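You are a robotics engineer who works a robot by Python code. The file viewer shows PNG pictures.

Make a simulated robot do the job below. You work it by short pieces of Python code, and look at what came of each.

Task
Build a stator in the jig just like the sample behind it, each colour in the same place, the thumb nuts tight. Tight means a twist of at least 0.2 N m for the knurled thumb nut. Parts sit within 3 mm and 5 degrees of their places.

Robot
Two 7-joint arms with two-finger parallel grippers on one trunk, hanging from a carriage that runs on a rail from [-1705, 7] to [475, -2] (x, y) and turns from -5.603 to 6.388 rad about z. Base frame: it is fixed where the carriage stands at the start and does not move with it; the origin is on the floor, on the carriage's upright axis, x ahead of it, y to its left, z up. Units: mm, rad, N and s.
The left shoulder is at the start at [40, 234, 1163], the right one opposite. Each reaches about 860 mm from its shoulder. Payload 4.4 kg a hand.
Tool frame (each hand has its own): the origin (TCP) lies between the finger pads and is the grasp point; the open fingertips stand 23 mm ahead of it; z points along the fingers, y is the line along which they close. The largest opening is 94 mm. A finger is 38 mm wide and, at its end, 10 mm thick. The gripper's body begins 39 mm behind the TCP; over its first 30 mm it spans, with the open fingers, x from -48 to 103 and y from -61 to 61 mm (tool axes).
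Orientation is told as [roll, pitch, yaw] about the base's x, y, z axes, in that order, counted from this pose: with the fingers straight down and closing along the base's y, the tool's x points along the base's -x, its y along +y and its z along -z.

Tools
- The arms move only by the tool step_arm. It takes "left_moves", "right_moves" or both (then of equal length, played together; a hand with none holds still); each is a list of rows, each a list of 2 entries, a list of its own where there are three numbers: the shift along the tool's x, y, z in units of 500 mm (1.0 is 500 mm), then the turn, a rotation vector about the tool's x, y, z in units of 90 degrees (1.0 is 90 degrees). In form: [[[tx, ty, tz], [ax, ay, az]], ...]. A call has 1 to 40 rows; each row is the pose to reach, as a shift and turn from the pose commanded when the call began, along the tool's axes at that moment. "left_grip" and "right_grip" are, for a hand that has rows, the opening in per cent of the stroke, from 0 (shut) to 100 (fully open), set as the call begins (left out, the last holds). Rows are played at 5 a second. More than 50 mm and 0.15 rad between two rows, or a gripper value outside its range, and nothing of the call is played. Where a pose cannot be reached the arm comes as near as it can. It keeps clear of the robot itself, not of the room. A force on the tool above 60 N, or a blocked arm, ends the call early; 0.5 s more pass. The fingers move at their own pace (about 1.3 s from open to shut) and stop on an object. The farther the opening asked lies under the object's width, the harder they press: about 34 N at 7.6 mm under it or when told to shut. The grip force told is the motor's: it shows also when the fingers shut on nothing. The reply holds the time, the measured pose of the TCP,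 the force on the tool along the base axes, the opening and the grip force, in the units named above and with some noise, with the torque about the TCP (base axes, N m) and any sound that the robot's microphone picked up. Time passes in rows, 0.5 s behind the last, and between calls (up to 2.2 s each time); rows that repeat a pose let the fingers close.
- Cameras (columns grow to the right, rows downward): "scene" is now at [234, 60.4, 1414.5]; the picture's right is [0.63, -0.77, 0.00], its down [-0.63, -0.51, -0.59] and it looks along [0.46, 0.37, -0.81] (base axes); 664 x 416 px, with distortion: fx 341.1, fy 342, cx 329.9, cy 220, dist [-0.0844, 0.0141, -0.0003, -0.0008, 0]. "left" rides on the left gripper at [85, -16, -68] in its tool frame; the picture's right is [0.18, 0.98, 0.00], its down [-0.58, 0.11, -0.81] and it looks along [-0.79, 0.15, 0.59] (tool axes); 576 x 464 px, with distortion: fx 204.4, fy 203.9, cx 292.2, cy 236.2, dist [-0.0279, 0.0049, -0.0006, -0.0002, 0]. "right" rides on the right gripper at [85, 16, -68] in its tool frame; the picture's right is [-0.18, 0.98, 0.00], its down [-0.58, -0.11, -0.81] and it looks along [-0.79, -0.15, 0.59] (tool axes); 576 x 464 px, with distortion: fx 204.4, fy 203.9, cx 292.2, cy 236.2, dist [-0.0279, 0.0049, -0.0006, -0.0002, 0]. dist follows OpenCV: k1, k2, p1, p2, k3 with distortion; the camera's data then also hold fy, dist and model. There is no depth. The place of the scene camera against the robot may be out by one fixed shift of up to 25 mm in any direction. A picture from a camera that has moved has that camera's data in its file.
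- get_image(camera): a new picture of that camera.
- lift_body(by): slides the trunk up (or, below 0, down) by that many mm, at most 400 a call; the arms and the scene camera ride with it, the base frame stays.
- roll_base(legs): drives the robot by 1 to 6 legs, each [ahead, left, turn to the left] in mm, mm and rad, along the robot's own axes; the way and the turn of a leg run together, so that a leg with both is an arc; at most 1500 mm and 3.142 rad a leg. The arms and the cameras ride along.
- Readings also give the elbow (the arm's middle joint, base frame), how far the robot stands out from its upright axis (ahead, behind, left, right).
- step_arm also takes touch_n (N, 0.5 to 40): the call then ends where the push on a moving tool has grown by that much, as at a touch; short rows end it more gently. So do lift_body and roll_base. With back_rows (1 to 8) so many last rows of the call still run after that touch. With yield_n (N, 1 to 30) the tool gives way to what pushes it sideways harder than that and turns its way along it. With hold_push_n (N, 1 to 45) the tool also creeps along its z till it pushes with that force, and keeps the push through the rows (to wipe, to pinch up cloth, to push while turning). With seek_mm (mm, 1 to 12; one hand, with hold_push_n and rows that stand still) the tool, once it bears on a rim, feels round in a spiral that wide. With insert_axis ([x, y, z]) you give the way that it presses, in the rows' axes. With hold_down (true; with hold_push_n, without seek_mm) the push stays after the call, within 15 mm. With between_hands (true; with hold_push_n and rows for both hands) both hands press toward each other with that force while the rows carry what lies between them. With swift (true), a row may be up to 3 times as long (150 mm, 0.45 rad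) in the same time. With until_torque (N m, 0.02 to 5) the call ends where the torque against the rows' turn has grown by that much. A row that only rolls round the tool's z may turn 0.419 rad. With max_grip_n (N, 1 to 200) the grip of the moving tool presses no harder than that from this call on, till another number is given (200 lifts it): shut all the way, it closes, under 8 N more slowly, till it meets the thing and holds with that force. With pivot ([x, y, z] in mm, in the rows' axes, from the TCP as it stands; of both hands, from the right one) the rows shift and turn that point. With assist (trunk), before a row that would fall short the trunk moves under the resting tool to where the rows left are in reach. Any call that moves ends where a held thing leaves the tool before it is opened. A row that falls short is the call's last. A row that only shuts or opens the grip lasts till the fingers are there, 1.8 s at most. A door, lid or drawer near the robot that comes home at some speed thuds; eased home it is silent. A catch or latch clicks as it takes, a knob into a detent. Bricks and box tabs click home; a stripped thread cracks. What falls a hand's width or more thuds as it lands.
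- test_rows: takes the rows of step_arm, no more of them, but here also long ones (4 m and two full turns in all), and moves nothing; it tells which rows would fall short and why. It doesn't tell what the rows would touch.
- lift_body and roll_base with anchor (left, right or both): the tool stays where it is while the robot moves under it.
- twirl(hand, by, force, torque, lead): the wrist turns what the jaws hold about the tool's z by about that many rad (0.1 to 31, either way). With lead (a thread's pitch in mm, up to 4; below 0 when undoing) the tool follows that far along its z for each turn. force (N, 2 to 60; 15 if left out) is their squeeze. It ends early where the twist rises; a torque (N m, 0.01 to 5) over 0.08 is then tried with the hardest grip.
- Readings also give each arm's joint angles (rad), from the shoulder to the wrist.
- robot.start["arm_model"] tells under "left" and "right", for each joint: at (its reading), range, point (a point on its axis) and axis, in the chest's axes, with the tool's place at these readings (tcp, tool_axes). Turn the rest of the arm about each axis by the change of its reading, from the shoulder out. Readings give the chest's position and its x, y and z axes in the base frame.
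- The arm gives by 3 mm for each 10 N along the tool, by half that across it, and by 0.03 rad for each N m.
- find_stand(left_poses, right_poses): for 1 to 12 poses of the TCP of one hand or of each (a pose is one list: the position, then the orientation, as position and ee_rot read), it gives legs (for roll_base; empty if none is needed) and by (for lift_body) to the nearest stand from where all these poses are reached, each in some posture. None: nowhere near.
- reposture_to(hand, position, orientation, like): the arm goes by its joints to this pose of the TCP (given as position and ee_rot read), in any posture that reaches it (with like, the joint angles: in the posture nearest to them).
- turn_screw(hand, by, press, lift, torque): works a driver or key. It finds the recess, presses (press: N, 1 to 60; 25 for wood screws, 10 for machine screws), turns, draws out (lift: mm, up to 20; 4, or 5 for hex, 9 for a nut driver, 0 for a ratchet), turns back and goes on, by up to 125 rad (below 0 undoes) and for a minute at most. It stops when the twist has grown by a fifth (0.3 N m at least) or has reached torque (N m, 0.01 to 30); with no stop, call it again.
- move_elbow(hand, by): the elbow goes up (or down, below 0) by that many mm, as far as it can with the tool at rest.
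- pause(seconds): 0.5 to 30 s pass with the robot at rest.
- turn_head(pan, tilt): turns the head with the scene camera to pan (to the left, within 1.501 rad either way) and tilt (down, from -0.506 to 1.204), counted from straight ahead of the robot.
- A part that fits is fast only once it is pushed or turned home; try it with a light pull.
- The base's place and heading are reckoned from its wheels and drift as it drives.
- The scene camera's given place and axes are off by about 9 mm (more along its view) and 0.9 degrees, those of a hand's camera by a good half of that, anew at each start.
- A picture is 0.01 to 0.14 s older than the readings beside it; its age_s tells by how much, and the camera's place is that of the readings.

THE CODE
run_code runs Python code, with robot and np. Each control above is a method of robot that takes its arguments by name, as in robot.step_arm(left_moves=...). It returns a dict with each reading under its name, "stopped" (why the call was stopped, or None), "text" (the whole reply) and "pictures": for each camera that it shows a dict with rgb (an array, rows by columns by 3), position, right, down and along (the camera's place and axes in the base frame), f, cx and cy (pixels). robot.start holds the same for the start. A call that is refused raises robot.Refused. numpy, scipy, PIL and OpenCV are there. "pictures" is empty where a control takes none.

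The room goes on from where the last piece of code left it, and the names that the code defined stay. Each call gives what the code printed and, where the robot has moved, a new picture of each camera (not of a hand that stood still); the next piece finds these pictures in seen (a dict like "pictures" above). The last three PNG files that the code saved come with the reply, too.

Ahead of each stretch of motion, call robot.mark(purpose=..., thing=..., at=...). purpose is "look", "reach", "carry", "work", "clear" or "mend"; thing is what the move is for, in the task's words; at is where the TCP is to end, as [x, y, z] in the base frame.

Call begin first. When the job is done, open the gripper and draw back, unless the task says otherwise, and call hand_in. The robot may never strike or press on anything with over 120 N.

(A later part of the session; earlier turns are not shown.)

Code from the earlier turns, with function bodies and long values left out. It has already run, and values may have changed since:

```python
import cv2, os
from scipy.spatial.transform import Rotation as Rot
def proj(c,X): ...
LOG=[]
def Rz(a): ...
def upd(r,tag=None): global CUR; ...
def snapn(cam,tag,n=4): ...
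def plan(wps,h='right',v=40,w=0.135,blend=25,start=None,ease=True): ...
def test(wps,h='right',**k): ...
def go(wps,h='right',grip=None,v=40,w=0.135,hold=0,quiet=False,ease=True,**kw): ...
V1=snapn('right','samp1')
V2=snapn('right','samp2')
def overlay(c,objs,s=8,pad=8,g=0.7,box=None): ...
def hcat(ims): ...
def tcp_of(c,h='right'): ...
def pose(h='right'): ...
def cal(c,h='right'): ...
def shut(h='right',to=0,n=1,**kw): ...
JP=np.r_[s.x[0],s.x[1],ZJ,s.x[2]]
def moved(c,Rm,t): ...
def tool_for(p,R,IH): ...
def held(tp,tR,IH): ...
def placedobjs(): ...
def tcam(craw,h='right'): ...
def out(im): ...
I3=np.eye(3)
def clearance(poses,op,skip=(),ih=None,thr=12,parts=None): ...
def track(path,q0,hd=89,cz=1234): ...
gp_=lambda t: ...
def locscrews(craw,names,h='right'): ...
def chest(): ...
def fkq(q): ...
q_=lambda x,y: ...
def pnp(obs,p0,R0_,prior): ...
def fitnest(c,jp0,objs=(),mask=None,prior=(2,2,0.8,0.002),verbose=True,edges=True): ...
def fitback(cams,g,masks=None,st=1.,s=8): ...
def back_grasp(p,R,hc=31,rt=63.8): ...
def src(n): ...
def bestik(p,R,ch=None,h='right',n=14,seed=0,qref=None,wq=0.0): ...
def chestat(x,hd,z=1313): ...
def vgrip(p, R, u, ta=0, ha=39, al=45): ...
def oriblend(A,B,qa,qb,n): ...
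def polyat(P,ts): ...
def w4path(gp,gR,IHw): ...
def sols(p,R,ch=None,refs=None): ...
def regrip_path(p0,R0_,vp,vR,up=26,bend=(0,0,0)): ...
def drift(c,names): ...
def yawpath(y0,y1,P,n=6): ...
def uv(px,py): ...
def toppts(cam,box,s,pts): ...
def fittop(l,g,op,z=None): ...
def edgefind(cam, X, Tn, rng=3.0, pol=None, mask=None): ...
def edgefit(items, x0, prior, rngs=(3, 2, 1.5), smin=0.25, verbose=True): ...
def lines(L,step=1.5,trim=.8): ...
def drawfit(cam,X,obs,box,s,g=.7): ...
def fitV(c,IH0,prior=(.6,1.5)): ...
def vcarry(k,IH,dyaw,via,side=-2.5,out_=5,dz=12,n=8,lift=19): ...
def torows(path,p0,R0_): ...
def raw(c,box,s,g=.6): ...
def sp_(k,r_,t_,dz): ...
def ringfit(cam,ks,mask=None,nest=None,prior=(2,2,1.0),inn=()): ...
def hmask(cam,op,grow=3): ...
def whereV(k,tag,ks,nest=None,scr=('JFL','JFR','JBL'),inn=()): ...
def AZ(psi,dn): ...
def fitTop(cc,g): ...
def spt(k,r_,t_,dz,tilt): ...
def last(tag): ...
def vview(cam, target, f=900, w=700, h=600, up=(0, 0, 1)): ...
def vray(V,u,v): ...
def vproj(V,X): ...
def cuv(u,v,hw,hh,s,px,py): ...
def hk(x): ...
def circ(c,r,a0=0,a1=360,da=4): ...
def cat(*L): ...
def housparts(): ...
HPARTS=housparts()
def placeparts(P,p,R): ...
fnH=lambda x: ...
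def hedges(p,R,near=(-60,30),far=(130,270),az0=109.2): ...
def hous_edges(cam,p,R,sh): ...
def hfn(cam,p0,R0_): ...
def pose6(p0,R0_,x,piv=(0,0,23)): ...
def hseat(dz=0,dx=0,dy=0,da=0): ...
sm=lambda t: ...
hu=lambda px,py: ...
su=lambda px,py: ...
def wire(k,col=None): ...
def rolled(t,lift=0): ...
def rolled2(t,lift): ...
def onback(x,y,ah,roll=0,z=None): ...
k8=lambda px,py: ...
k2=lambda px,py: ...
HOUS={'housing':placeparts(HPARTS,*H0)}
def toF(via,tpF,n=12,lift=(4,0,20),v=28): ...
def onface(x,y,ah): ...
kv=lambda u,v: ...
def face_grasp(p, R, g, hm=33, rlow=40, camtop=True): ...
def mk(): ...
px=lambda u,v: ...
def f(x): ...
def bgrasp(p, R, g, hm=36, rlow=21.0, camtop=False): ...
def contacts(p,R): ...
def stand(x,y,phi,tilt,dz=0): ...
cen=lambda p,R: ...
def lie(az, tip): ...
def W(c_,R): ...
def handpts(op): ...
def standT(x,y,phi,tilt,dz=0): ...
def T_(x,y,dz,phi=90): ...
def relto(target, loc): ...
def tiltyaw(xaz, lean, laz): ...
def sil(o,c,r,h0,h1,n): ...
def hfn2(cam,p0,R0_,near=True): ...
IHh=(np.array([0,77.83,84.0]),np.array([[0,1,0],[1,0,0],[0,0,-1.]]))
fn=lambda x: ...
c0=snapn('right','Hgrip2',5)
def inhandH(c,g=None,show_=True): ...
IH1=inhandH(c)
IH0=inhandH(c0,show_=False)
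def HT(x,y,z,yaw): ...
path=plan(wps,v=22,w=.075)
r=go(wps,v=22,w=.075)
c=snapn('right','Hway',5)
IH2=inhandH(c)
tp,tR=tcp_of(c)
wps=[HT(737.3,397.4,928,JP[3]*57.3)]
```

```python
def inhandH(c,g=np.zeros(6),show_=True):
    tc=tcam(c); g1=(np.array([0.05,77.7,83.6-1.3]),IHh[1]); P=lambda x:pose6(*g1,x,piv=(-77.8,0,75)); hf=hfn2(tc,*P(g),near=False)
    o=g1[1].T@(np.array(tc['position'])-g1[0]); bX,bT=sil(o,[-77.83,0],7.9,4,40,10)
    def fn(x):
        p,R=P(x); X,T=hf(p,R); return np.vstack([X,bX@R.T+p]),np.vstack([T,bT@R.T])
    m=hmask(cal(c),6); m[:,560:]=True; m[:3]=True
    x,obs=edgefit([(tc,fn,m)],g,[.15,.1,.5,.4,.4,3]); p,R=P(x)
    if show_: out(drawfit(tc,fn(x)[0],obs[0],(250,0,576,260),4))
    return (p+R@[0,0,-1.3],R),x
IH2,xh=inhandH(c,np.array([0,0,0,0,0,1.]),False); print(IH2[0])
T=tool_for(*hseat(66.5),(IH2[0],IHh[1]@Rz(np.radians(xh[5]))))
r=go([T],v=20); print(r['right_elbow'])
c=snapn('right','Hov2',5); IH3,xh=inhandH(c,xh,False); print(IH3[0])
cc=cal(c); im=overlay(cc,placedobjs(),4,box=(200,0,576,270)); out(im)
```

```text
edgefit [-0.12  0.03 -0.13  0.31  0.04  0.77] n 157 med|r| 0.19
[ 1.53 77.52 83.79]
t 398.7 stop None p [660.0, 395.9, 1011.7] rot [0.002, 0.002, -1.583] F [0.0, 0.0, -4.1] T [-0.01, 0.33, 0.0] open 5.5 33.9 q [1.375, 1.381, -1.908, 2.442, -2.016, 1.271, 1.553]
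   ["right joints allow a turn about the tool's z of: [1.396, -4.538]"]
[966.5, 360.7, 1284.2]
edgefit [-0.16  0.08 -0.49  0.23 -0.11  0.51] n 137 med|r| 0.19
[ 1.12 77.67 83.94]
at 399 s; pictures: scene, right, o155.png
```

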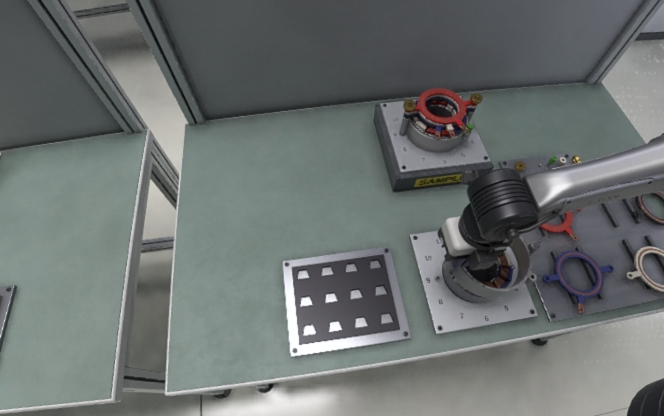

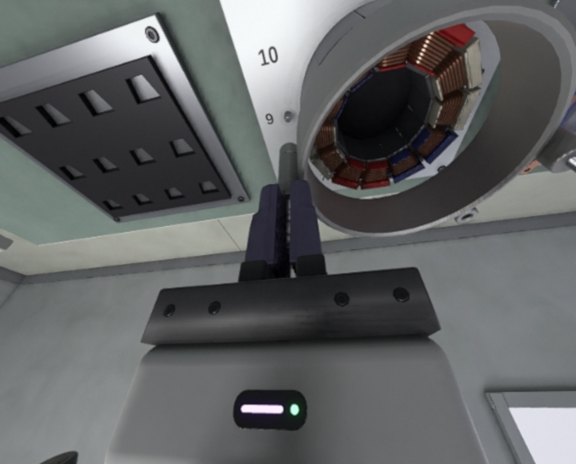

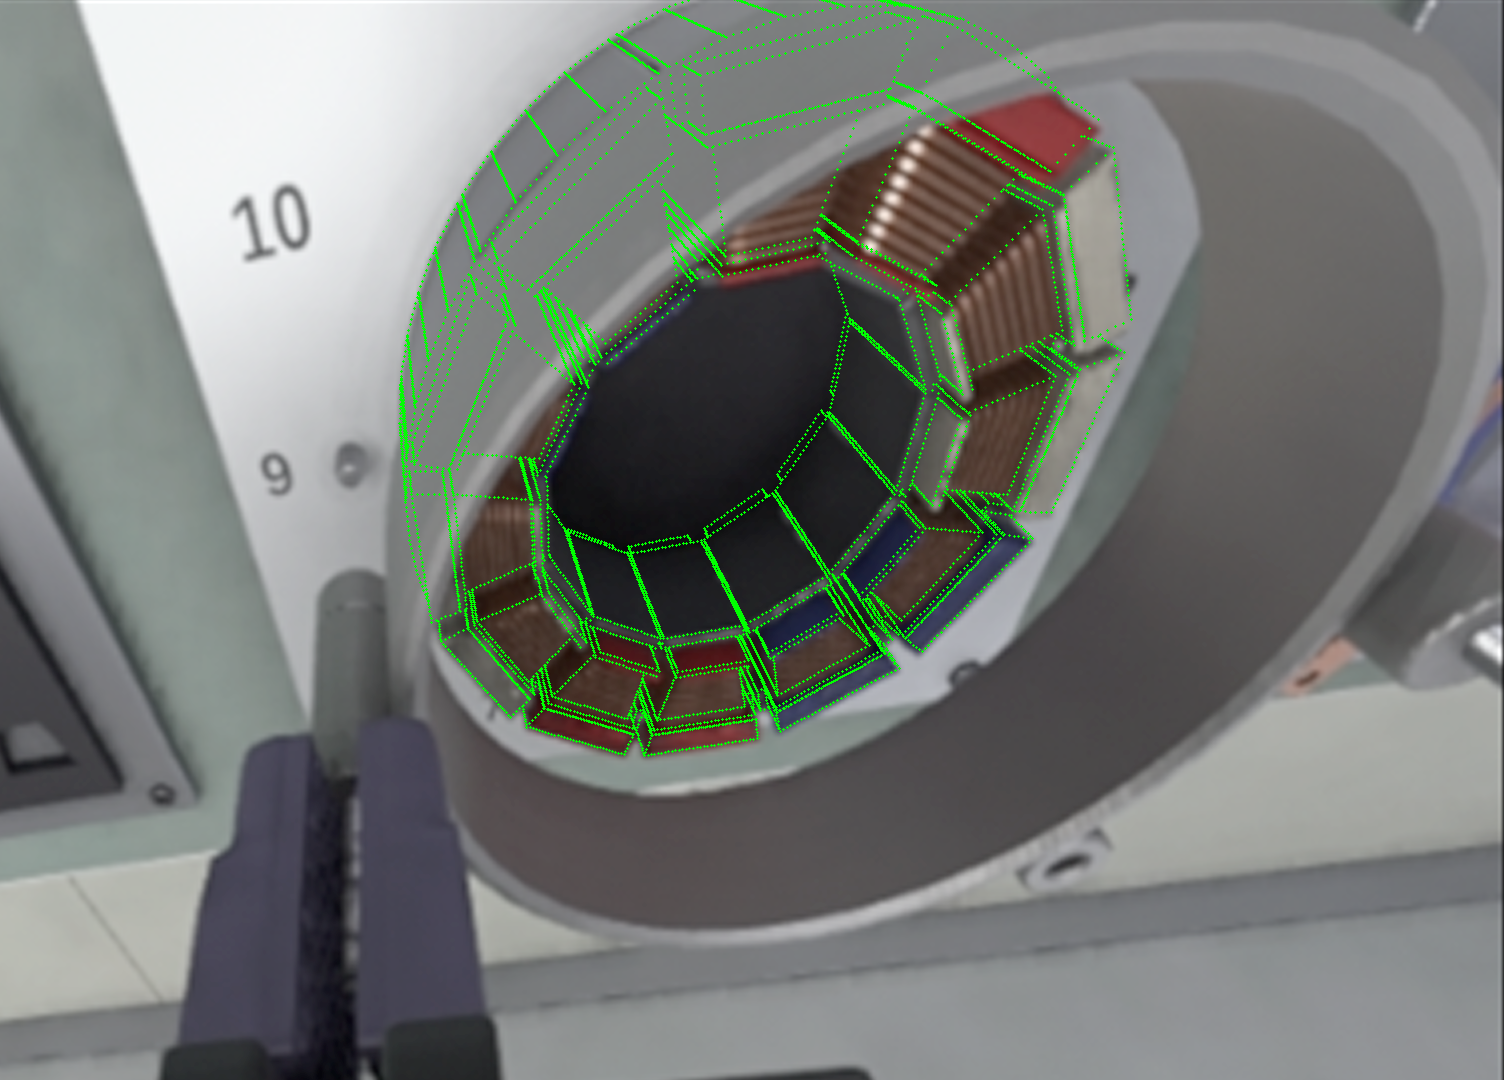

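```python
def occl(cc,hp,hR,grow=1):
    m=np.zeros(cc['rgb'].shape[:2],np.uint8)
    for q in HPARTS: cv2.fillConvexPoly(m,cv2.convexHull(proj(cc,q['V']@hR.T+hp).round().astype(np.int32)),1)
    return cv2.dilate(m,np.ones((2*grow+1,)*2,np.uint8))>0
print(len(HPARTS),[q['V'].mean(0).round(0).tolist() for q in HPARTS[:4]])
def wallmask(cc,hp,hR,grow=1):
    m=np.zeros(cc['rgb'].shape[:2],np.uint8); a=np.radians(np.arange(0,361,6))
    for a0,a1 in zip(a[:-1],a[1:]):
        V=np.array([[r_*np.cos(t),r_*np.sin(t),h] for t in(a0,a1) for r_ in(65.7,71.1) for h in(1,46.5)])
        cv2.fillConvexPoly(m,cv2.convexHull(proj(cc,V@hR.T+hp).round().astype(np.int32)),1)
    return cv2.dilate(m,np.ones((2*grow+1,)*2,np.uint8))>0
def whereH(c,IH_,ks=(1,2,3,4,5,6,7,8),inn=(),scr=('JFL',),draw=True):
    l=locscrews(c,list(scr)) if scr else c; cc=cal(l); hp,hR=held(*tcp_of(l),IH_); print(' by screws',hp-JP[:3])
    m=wallmask(cc,hp,hR,2)|hmask(cc,6)
    x,obs,X=ringfit(cc,list(ks),m,inn=inn); l=moved(l,I3,-x); tp,tR=tcp_of(l); hp,hR=held(tp,tR,IH_)
    print('housing err',hp-JP[:3],np.degrees(Rot.from_matrix(hseat()[1].T@hR).as_rotvec()),'near boss',hp+hR@[-77.8,0,0]-JP[:3]-hseat()[1]@[-77.8,0,0],'far',hp+hR@[77.8,0,0]-JP[:3]-hseat()[1]@[77.8,0,0])
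    cc=cal(l); im=drawfit(cc,np.vstack([X-x,circ(JP[:3]+hseat()[1]@[-77.8,0,0],3.5,0,360,30)[0],circ(JP[:3]+hseat()[1]@[-77.8,0,12],2.5,0,360,30)[0]]),obs[0],(265,10,505,205),6)
    if draw: out(im)
    return tp,tR
loc=whereH(c,IH3)
```

```text
29 [[67.0, 9.0, 23.0], [62.0, 26.0, 23.0], [54.0, 41.0, 23.0], [41.0, 54.0, 23.0]]
screws shift [-3.86 -2.29  2.85] [ 0.39 -0.49]
 by screws [ 5.81  0.9  63.96]
edgefit [ 3.56  2.2  -2.04] n 82 med|r| 0.11
housing err [ 2.25 -1.29 66.  ] [ 0.25 -0.19 -0.12] near boss [ 2.25 -1.13 65.74] far [ 2.25 -1.46 66.26]
at 399 s; pictures: o156.png
```

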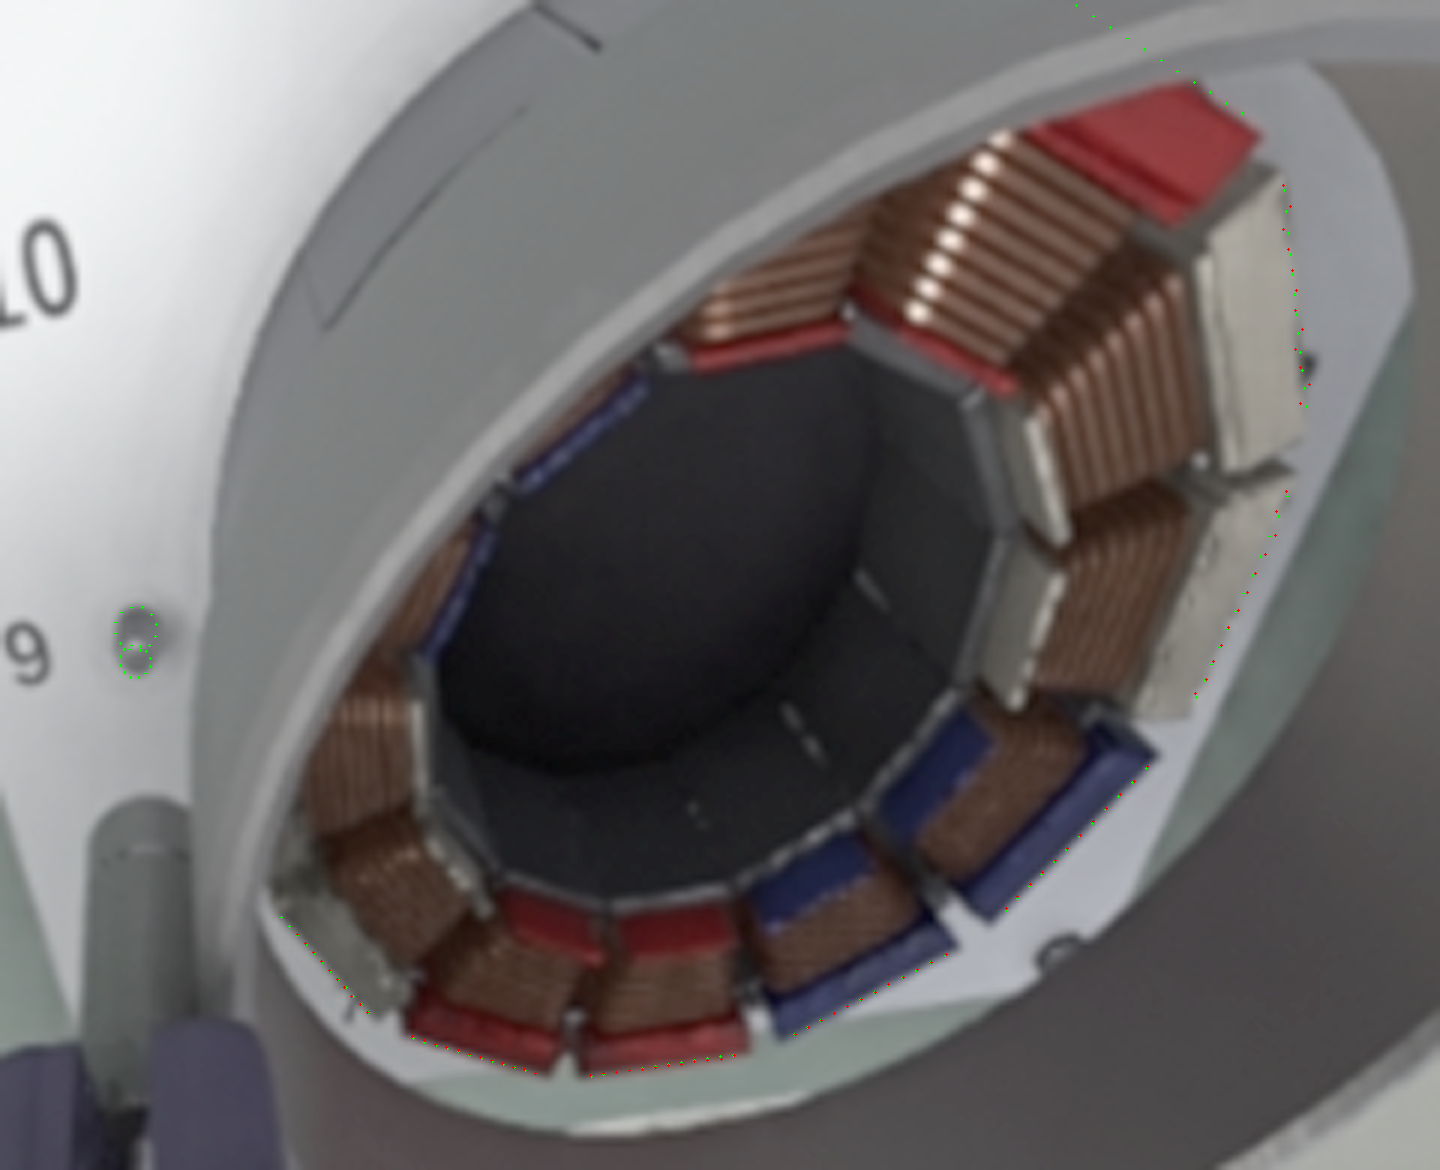

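```python
loc=whereH(c,IH3,scr=(),draw=False)
def Hto(dz,IH_,dx=0,dy=0,da=0): return relto(tool_for(*hseat(dz,dx,dy,da),IH_),loc)
r=go([(*Hto(63,IH3),2),(*Hto(59.5,IH3),2)],touch_n=3)
c=snapn('right','Hov3',5); IH3,xh=inhandH(c,xh,False); print(IH3[0]); loc=whereH(c,IH3,scr=())
```

```text
by screws [ 1.95 -1.39 66.81]
edgefit [-0.14 -0.57  0.39] n 84 med|r| 0.11
housing err [ 2.09 -0.82 66.42] [ 0.25 -0.19 -0.12] near boss [ 2.1  -0.65 66.16] far [ 2.09 -0.99 66.69]
t 400.2 stop None p [658.5, 398.1, 1005.6] rot [0.002, 0.002, -1.583] F [-0.4, -0.4, -4.1] T [0.01, 0.34, -0.01] open 5.5 33.9 q [1.36, 1.367, -1.911, 2.429, -2.03, 1.258, 1.562]
   ["right joints allow a turn about the tool's z of: [1.396, -4.538]"]
edgefit [-0.17  0.12 -0.49  0.19 -0.1   0.55] n 138 med|r| 0.2
[ 1.17 77.66 83.95]
 by screws [-1.95  0.46 59.18]
edgefit [-2.13  1.38 -0.02] n 80 med|r| 0.11
housing err [ 0.17 -0.92 59.21] [ 0.3  -0.12  0.05] near boss [ 0.17 -0.98 59.04] far [ 0.17 -0.85 59.37]
at 400 s; pictures: scene, right, o157.png
```

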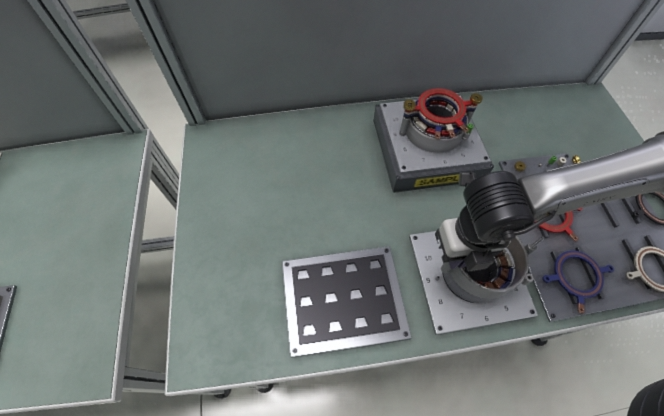

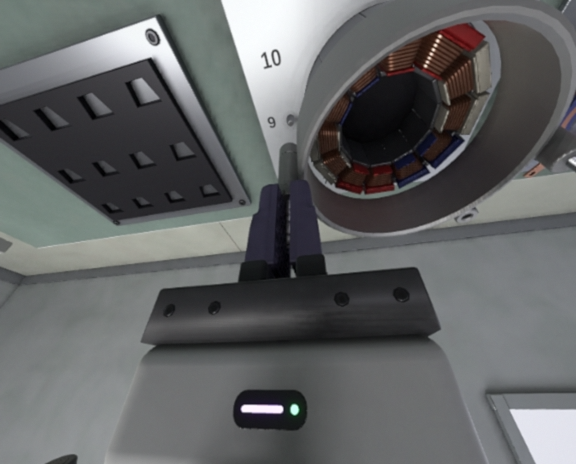

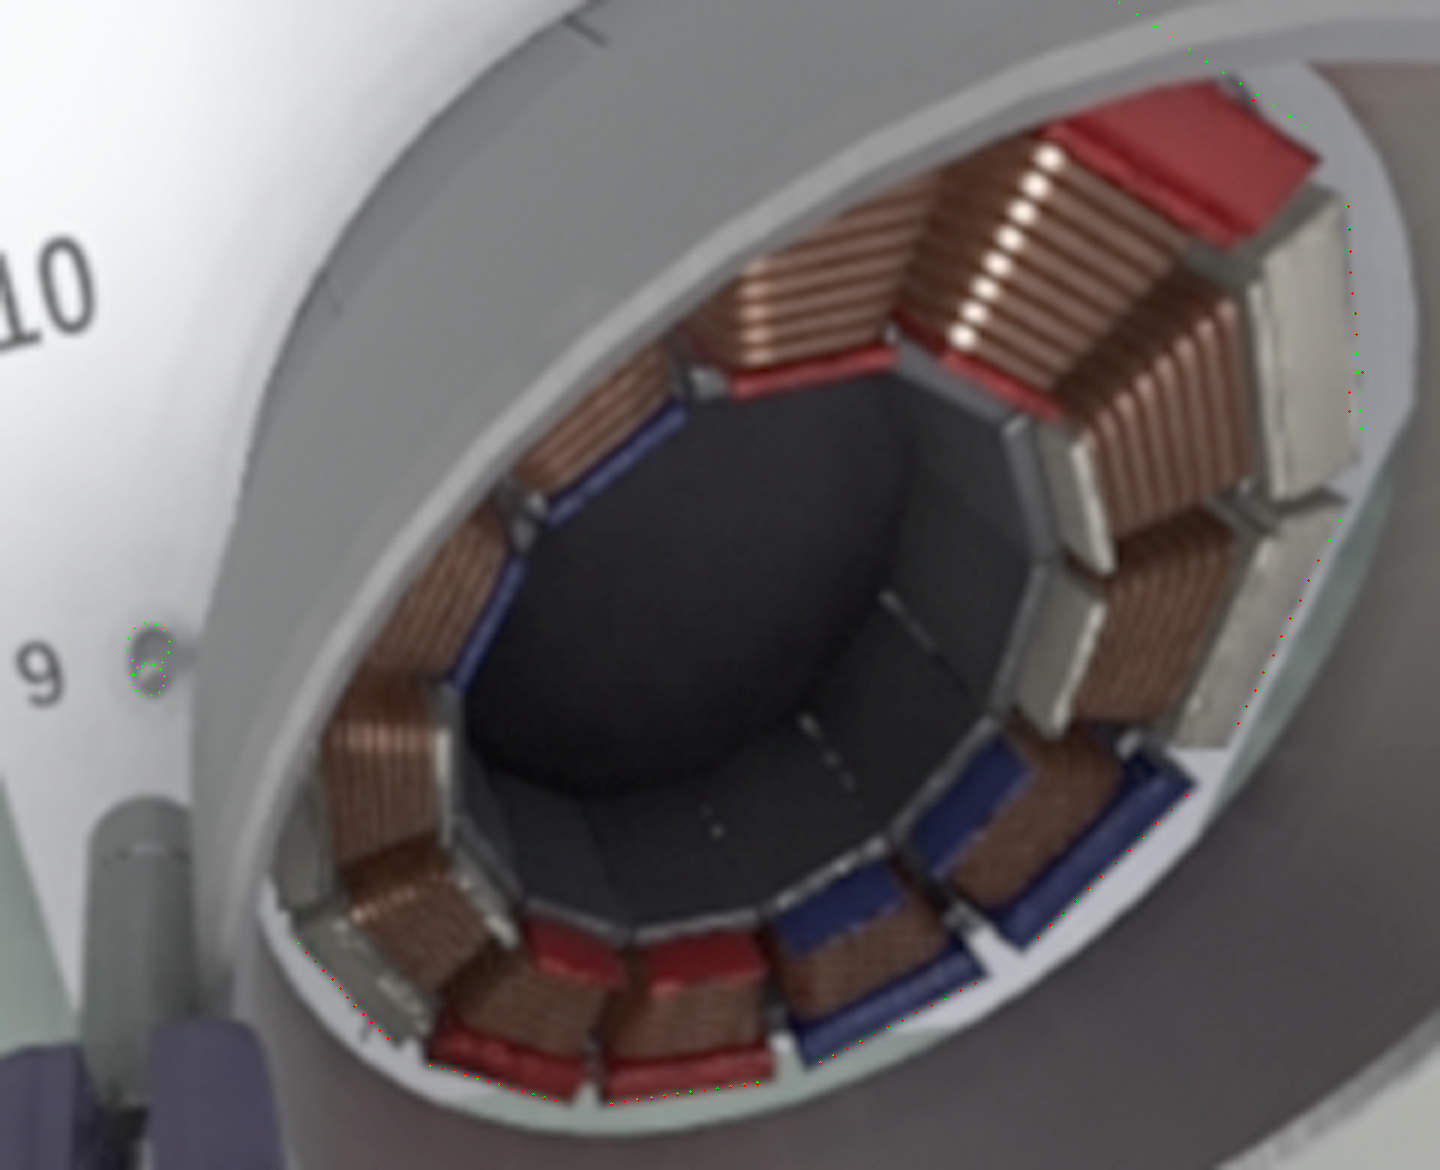

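```python
IHl=(IH3[0],IHh[1]@Rz(np.radians(xh[5])))
def Hdown(dz,dx,dy):
    p0,R0_=pose(); hp,hR=held(*loc,IH3); return p0+[dx,dy,dz-(hp[2]-JP[2])],R0_
r=go([(*Hdown(57.8,-.15,.7),1.2),(*Hdown(43,-.15,.7),2.5),(*Hdown(16,-.15,.7),4.5)],touch_n=4)
c=snapn('right','Hov4',5); IH3,xh=inhandH(c,xh,False); print(IH3[0]); print(held(*tcp_of(c),IH3)[0]-JP[:3])
```

```text
t 403.5 stop None p [659.2, 398.0, 962.3] rot [0.003, 0.002, -1.583] F [-0.2, -0.2, -4.0] T [0.05, 0.24, -0.02] open 5.5 34.1 q [1.264, 1.312, -1.943, 2.353, -2.133, 1.178, 1.588]
   ["right joints allow a turn about the tool's z of: [1.396, -4.712]"]
edgefit [-0.13  0.17 -0.52  0.32 -0.09 -0.24] n 132 med|r| 0.17
[ 0.32 77.69 83.99]
[-2.53  1.91 17.38]
at 404 s; pictures: scene, right
```

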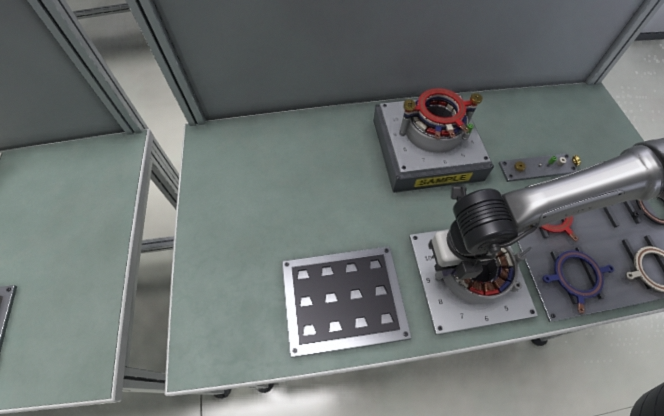

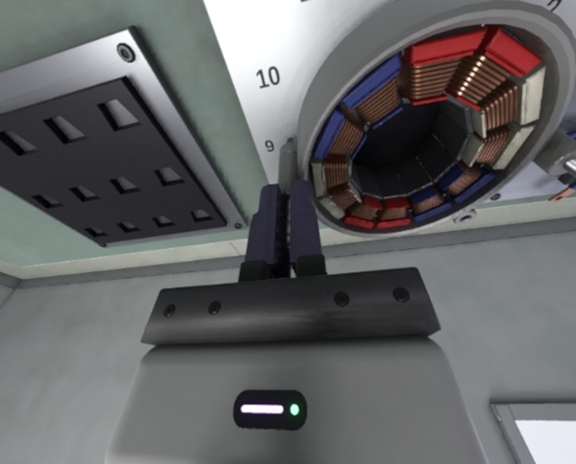

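```python
loc=whereH(c,IH3,ks=(12,1,2,3,4,5,6,7,8,9),scr=(),draw=False)
l=moved(c,I3,loc[0]-tcp_of(c)[0]); cc=cal(l)
pin=JP[:3]+hseat()[1]@[-77.8,0,0]; hp,hR=held(*loc,IH3); b=hp+hR@[-77.8,0,0]
X=np.vstack([circ(pin,3.5,0,360,15)[0],circ(pin+[0,0,9],3.5,0,360,15)[0],circ(b,7.9,0,360,10)[0]])
out(hcat([drawfit(cc,X,None,(270,122,312,165),16,.9),raw(c,(270,122,312,165),16,1.2)]))
for nme in ('JFL','JFR'): 
    try: locscrews(l,[nme])
    except Exception as e: print(e)
```

```text
by screws [-2.53  1.91 17.38]
edgefit [-0.    0.13 -0.01] n 12 med|r| 0.3
housing err [-2.52  1.78 17.39] [ 0.45 -0.17 -0.77] near boss [-2.51  2.83 17.17] far [-2.53  0.74 17.62]
screws shift [-6.54  0.82  0.82] [ 0.71 -0.11]
screws shift [-0.63 -0.86  0.38] [ 0.05 -0.09]
at 404 s; pictures: o158.png
```

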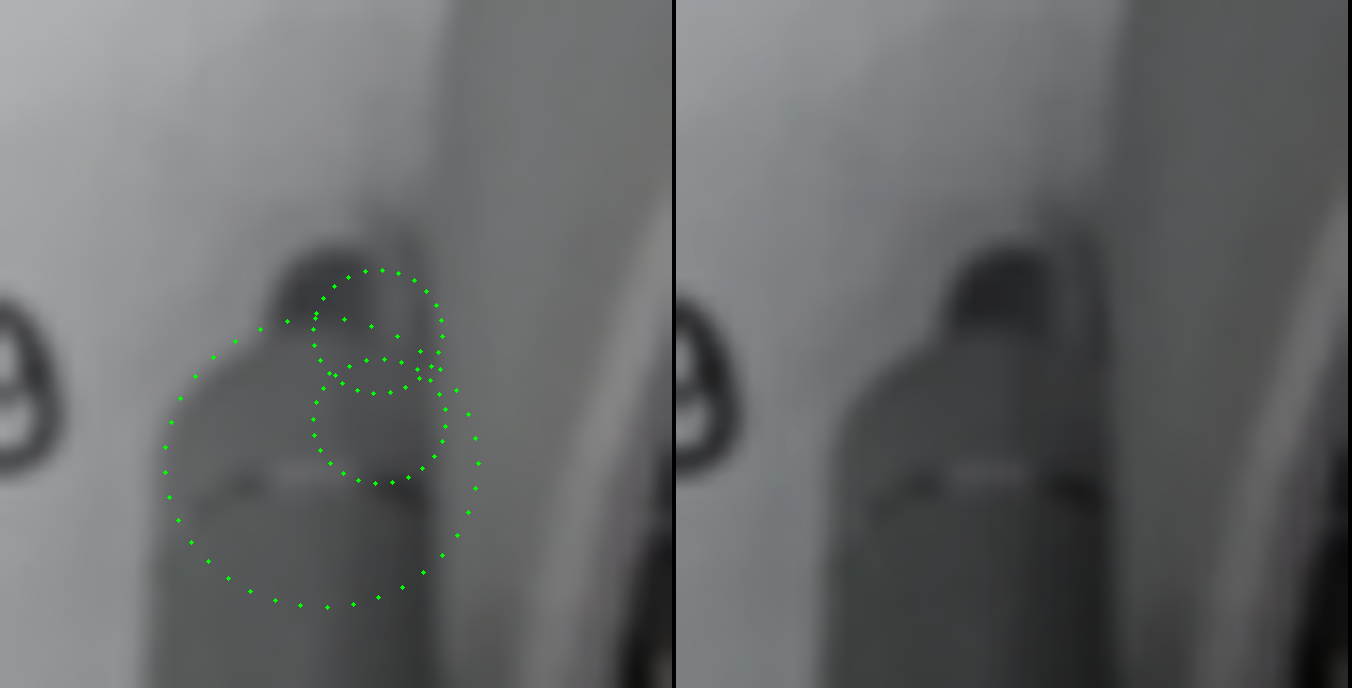

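```python
def wallmask(cc,hp,hR,grow=1):
    m=np.zeros(cc['rgb'].shape[:2],np.uint8); o=hR.T@(np.array(cc['position'])-hp); az=np.degrees(np.arctan2(o[1],o[0])); hw=np.degrees(np.arccos(66/np.linalg.norm(o[:2])))
    a=np.radians(np.arange(az-hw,az+hw,5))
    for a0,a1 in zip(a[:-1],a[1:]):
        V=np.array([[r_*np.cos(t),r_*np.sin(t),h] for t in(a0,a1) for r_ in(65.7,71.1) for h in(1,46.5)])
        cv2.fillConvexPoly(m,cv2.convexHull(proj(cc,V@hR.T+hp).round().astype(np.int32)),1)
    return cv2.dilate(m,np.ones((2*grow+1,)*2,np.uint8))>0
l0=moved(c,I3,np.array([2.3,-1.3,-.5]))
cc=cal(l0); hp,hR=held(*tcp_of(l0),IH3); m=wallmask(cc,hp,hR,2)|hmask(cc,6)
x,obs,X=ringfit(cc,[1,2,3,4,5,6,7,8,9],m,inn=(10,11,12)); l=moved(l0,I3,-x); loc=tcp_of(l); hp,hR=held(*loc,IH3)
print('housing err',hp-JP[:3],np.degrees(Rot.from_matrix(hseat()[1].T@hR).as_rotvec()),'near',hp+hR@[-77.8,0,0]-pin,'far',hp+hR@[77.8,0,0]-JP[:3]-hseat()[1]@[77.8,0,0])
cc=cal(l); out(drawfit(cc,np.vstack([X-x,circ(pin,3.5,0,360,15)[0]]),obs[0],(265,10,565,245),5))
```

```text
edgefit [ 0.6  -0.33  0.39] n 131 med|r| 0.17
housing err [-0.82  0.94 16.5 ] [ 0.45 -0.17 -0.77] near [-0.81  1.99 16.28] far [-0.83 -0.1  16.72]
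at 404 s; pictures: o159.png
```

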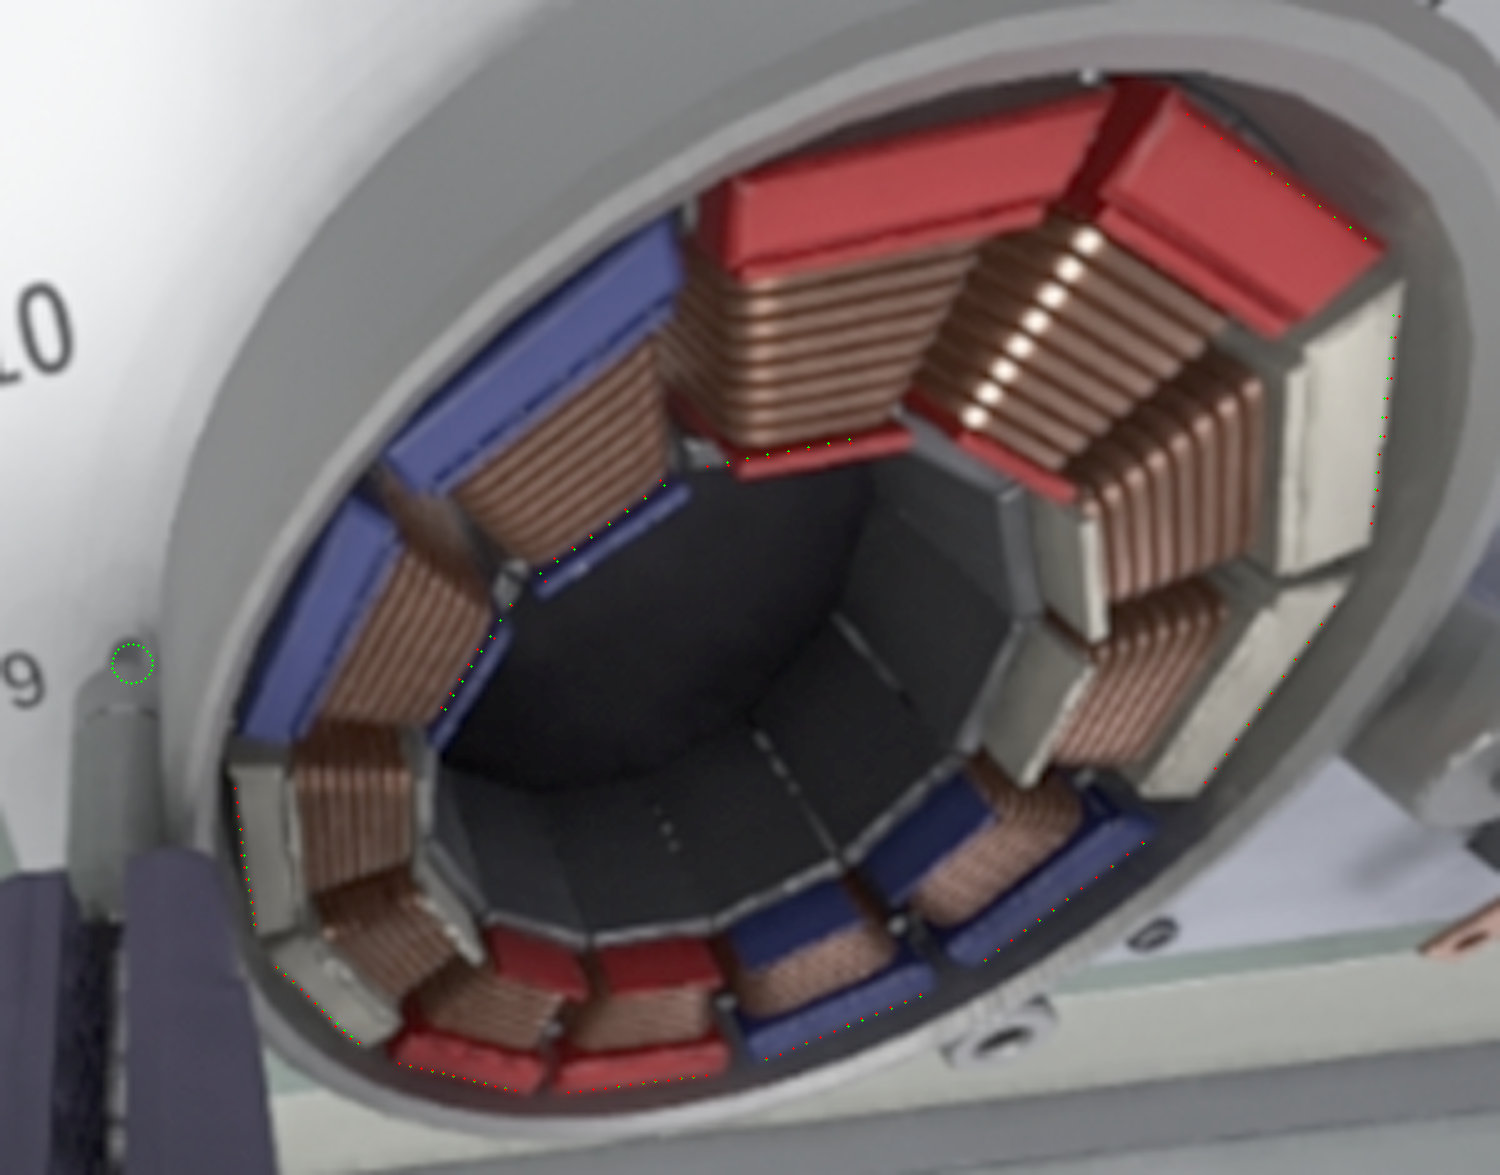

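```python
p0,R0_=pose(); R1=Rz(np.radians(.7))@R0_; d=np.array([.4,-1.5,0])
r=go([(p0+d+[0,0,-2],R1,1.0),(p0+d+[0,0,-8],R1,1.6),(p0+d+[0,0,-19],R1,2.2)],touch_n=5)
c=snapn('right','Hov5',5); IH3,xh=inhandH(c,xh,False); print(IH3[0]); print(held(*tcp_of(c),IH3)[0]-JP[:3], pose()[0]-p0)
```

```text
t 406.8 stop stopped in row 13 (right hand): the force on the tool changed by as much as was asked; the commanded pose now lies on the row's line, as far along as the tool got p [658.2, 396.2, 945.4] rot [0.005, -0.001, -1.574] F [0.8, -0.1, -2.9] T [0.05, 0.28, 0.01] open 5.5 34.5 q [1.225, 1.29, -1.951, 2.323, -2.168, 1.15, 1.592]
   ["right joints allow a turn about the tool's z of: [1.396, -4.712]", "stopped in row 13 (right hand): the force on the tool changed by as much as was asked; the commanded pose now lies on the row's line, as far along as the tool got"]
edgefit [ 0.19  0.19  1.14 -0.56  0.77  0.12] n 107 med|r| 0.37
[-0.36 76.85 83.49]
[-1.86 -2.09 -0.38] [  1.22  -3.71 -18.53]
at 407 s; pictures: scene, right
```

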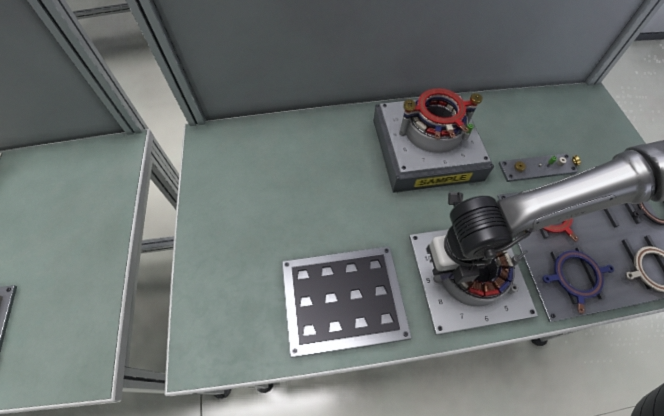

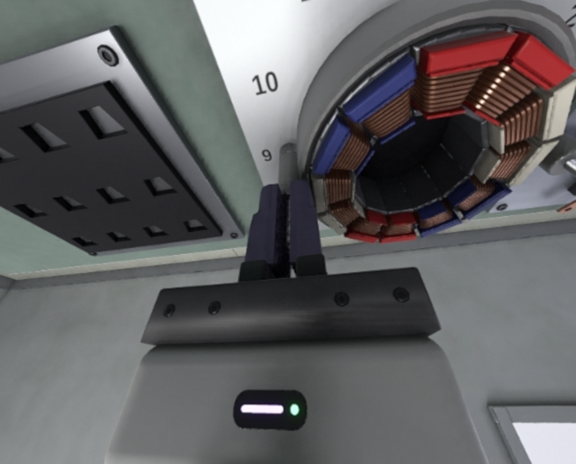

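```python
robot.mark(purpose='clear',thing='housing',at=[658,396,990])
r=shut(to=20)
c=snapn('right','Hrel2',5)
HOUS['housing']=placeparts(HPARTS,*hseat(0))
cc=cal(c); m=hmask(cc,20)
x,obs,X=ringfit(cc,[2,3,4,5,6,7,8],m); l=moved(c,I3,-x); cc=cal(l)
hs=hseat(1.3); o=hs[1].T@(np.array(cc['position'])-hs[0]); az=np.degrees(np.arctan2(o[1],o[0]))
A=circ([0,0,0],71.1,az-50,az+40,3); B=circ([0,0,43.93],71.1,az-55,az+40,3); XX,TT=cat(A,B,sil(o,[-77.83,0],2.8,62,90,9),sil(o,[-77.83,0],7.9,10,50,9))
fn=lambda x:(XX@hs[1].T+hs[0]+x,TT@hs[1].T)
x,obs=edgefit([(cc,fn,m)],[0,0,0],[2,2,2]); out(drawfit(cc,fn(x)[0],obs[0],(240,0,576,270),4))
```

```text
t 407.5 stop None p [658.4, 396.1, 945.3] rot [-0.003, -0.002, -1.574] F [0.1, 0.0, -0.4] T [-0.02, -0.01, -0.03] open 20.2 0.0 q [1.222, 1.295, -1.95, 2.323, -2.171, 1.141, 1.59]
   ["right joints allow a turn about the tool's z of: [1.396, -4.712]"]
edgefit [-0.55  1.2  -0.72] n 64 med|r| 0.1
edgefit [-0.63 -0.06  0.81] n 56 med|r| 0.19
at 408 s; pictures: scene, right, o160.png
```

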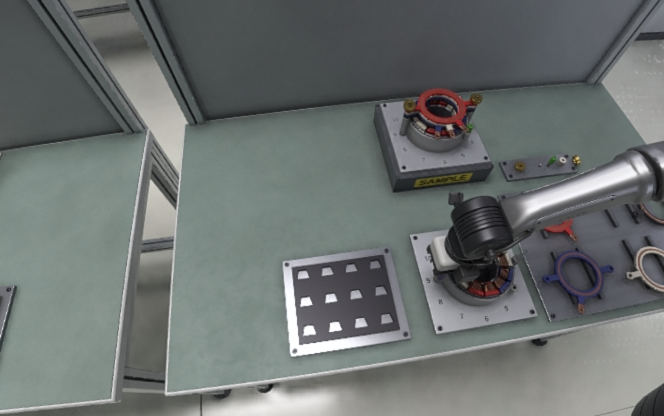

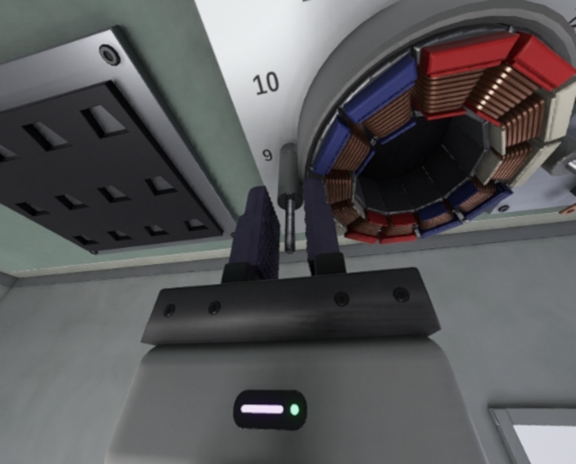

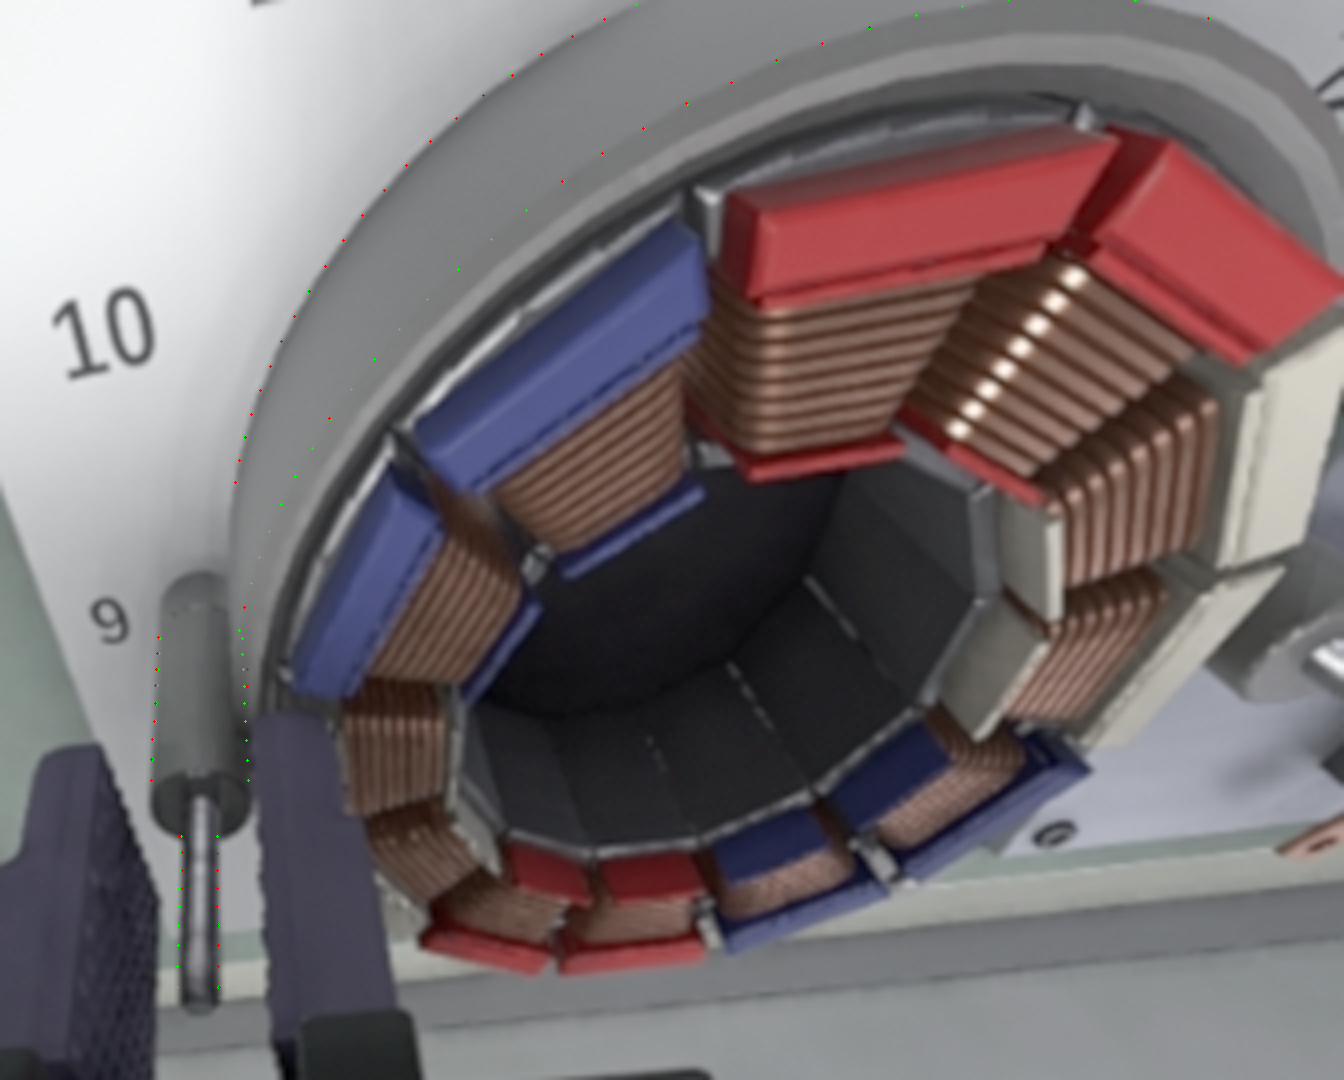

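```python
print([(i,e['tag'],e['cam']) for i,e in enumerate(LOG) if e['tag'].startswith('V')][:8])
def around(c,P,hw,hh,s,g=.7,cl=True):
    cc=cal(c) if cl else c; u=proj(cc,np.array(P,float)).round().astype(int); H,Wd=c['rgb'].shape[:2]
    return raw(c,(max(u[0]-hw,0),max(u[1]-hh,0),min(u[0]+hw,Wd),min(u[1]+hh,H)),s,g)
SC=np.array([738.8,746.8,921.7])
for t in ('V1','V2'): out(around(gp_(t),SC+[0,0,60],130,110,5))
out(hcat([around(last('Hpre3'),SC+[0,0,70],80,70,5),around(last('upR12'),SC+[0,0,0],10,10,5) if False else around(last('F4'),SC+[0,0,50],70,60,6)]))
```

```text
[(157, 'V12a', 'right'), (158, 'V12b', 'right'), (159, 'V12c', 'right'), (160, 'V12d', 'right'), (161, 'V12e', 'right')]
Traceback (most recent call last):
  File "code264", line 6, in <module>
    for t in ('V1','V2'): out(around(gp_(t),SC+[0,0,60],130,110,5))
                                     ~~~^^^
  File "code73", line 2, in <lambda>
    gp_=lambda t:[e for e in LOG if e['tag']==t][0]['pic']
                 ~~~~~~~~~~~~~~~~~~~~~~~~~~~~~~~^^^
IndexError: list index out of range
at 408 s; pictures: none, as the robot has not moved
```

```python
for n in ('V1','V2','V3'):
    v=globals().get(n); print(n,type(v), (list(v.keys()) if isinstance(v,dict) else None), (np.round(v['position']),np.round(v['along'],2)) if isinstance(v,dict) else '')
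print([(i,e['tag'],e['cam']) for i,e in enumerate(LOG)][:40])
def around(c,P,hw,hh,s,g=.7):
    u=proj(c,np.array(P,float)).round().astype(int); H,Wd=c['rgb'].shape[:2]
    return raw(c,(max(u[0]-hw,0),max(u[1]-hh,0),min(u[0]+hw,Wd),min(u[1]+hh,H)),s,g)
SC=np.array([738.8,746.8,921.7])
for v in (V1,V2): out(around(v,SC+[0,0,60],130,110,5))
out(hcat([around(last('Hpre3'),SC+[0,0,70],80,70,5),around(last('F4'),SC+[0,0,50],70,60,6)]))
```

```text
V1 <class 'dict'> ['position', 'right', 'down', 'along', 'f', 'cx', 'cy', 'fy', 'dist', 'model', 'age_s', 'rgb'] (array([ 611.,  654., 1136.]), array([ 0.74,  0.33, -0.59]))
V2 <class 'dict'> ['position', 'right', 'down', 'along', 'f', 'cx', 'cy', 'fy', 'dist', 'model', 'age_s', 'rgb'] (array([ 883.,  633., 1130.]), array([-0.52,  0.62, -0.59]))
V3 <class 'dict'> ['position', 'right', 'down', 'along', 'f', 'cx', 'cy', 'fy', 'dist', 'model', 'age_s', 'rgb'] (array([1003.,  546., 1053.]), array([ 0.15,  0.79, -0.59]))
[(0, 'start', 'scene'), (1, 'start', 'right'), (2, 'start', 'left'), (3, 'head1', 'scene'), (4, 'stand', 'scene'), (5, 'stand', 'right'), (6, 'stand', 'left'), (7, 'samp1', 'right'), (8, 'samp1', 'scene'), (9, 'samp2', 'right'), (10, 'samp2', 'scene'), (11, 'small', 'right'), (12, 'small', 'scene'), (13, 'jig1', 'right'), (14, 'jig1', 'scene'), (15, 'B4pre', 'right'), (16, 'B4grip', 'right'), (17, 'over11', 'right'), (18, 'in', 'right'), (19, 'B3pre', 'right'), (20, 'B3grip', 'right'), (21, 'in', 'right'), (22, 'in', 'right'), (23, 'W1pre', 'right'), (24, 'W1grip', 'right'), (25, 'in', 'right'), (26, 'in', 'right'), (27, 'W3pre', 'right'), (28, 'W3grip', 'right'), (29, 'in', 'right'), (30, 'drop', 'scene'), (31, 'drop', 'right'), (32, 'R1pre', 'right'), (33, 'R1grip', 'right'), (34, 'in', 'right'), (35, 'in', 'right'),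 (36, 'W3pre2', 'right'), (37, 'W3grip2', 'right'), (38, 'W3up', 'right'), (39, 'in', 'right')]
at 408 s; pictures: o161.png, o162.png, o163.png
```

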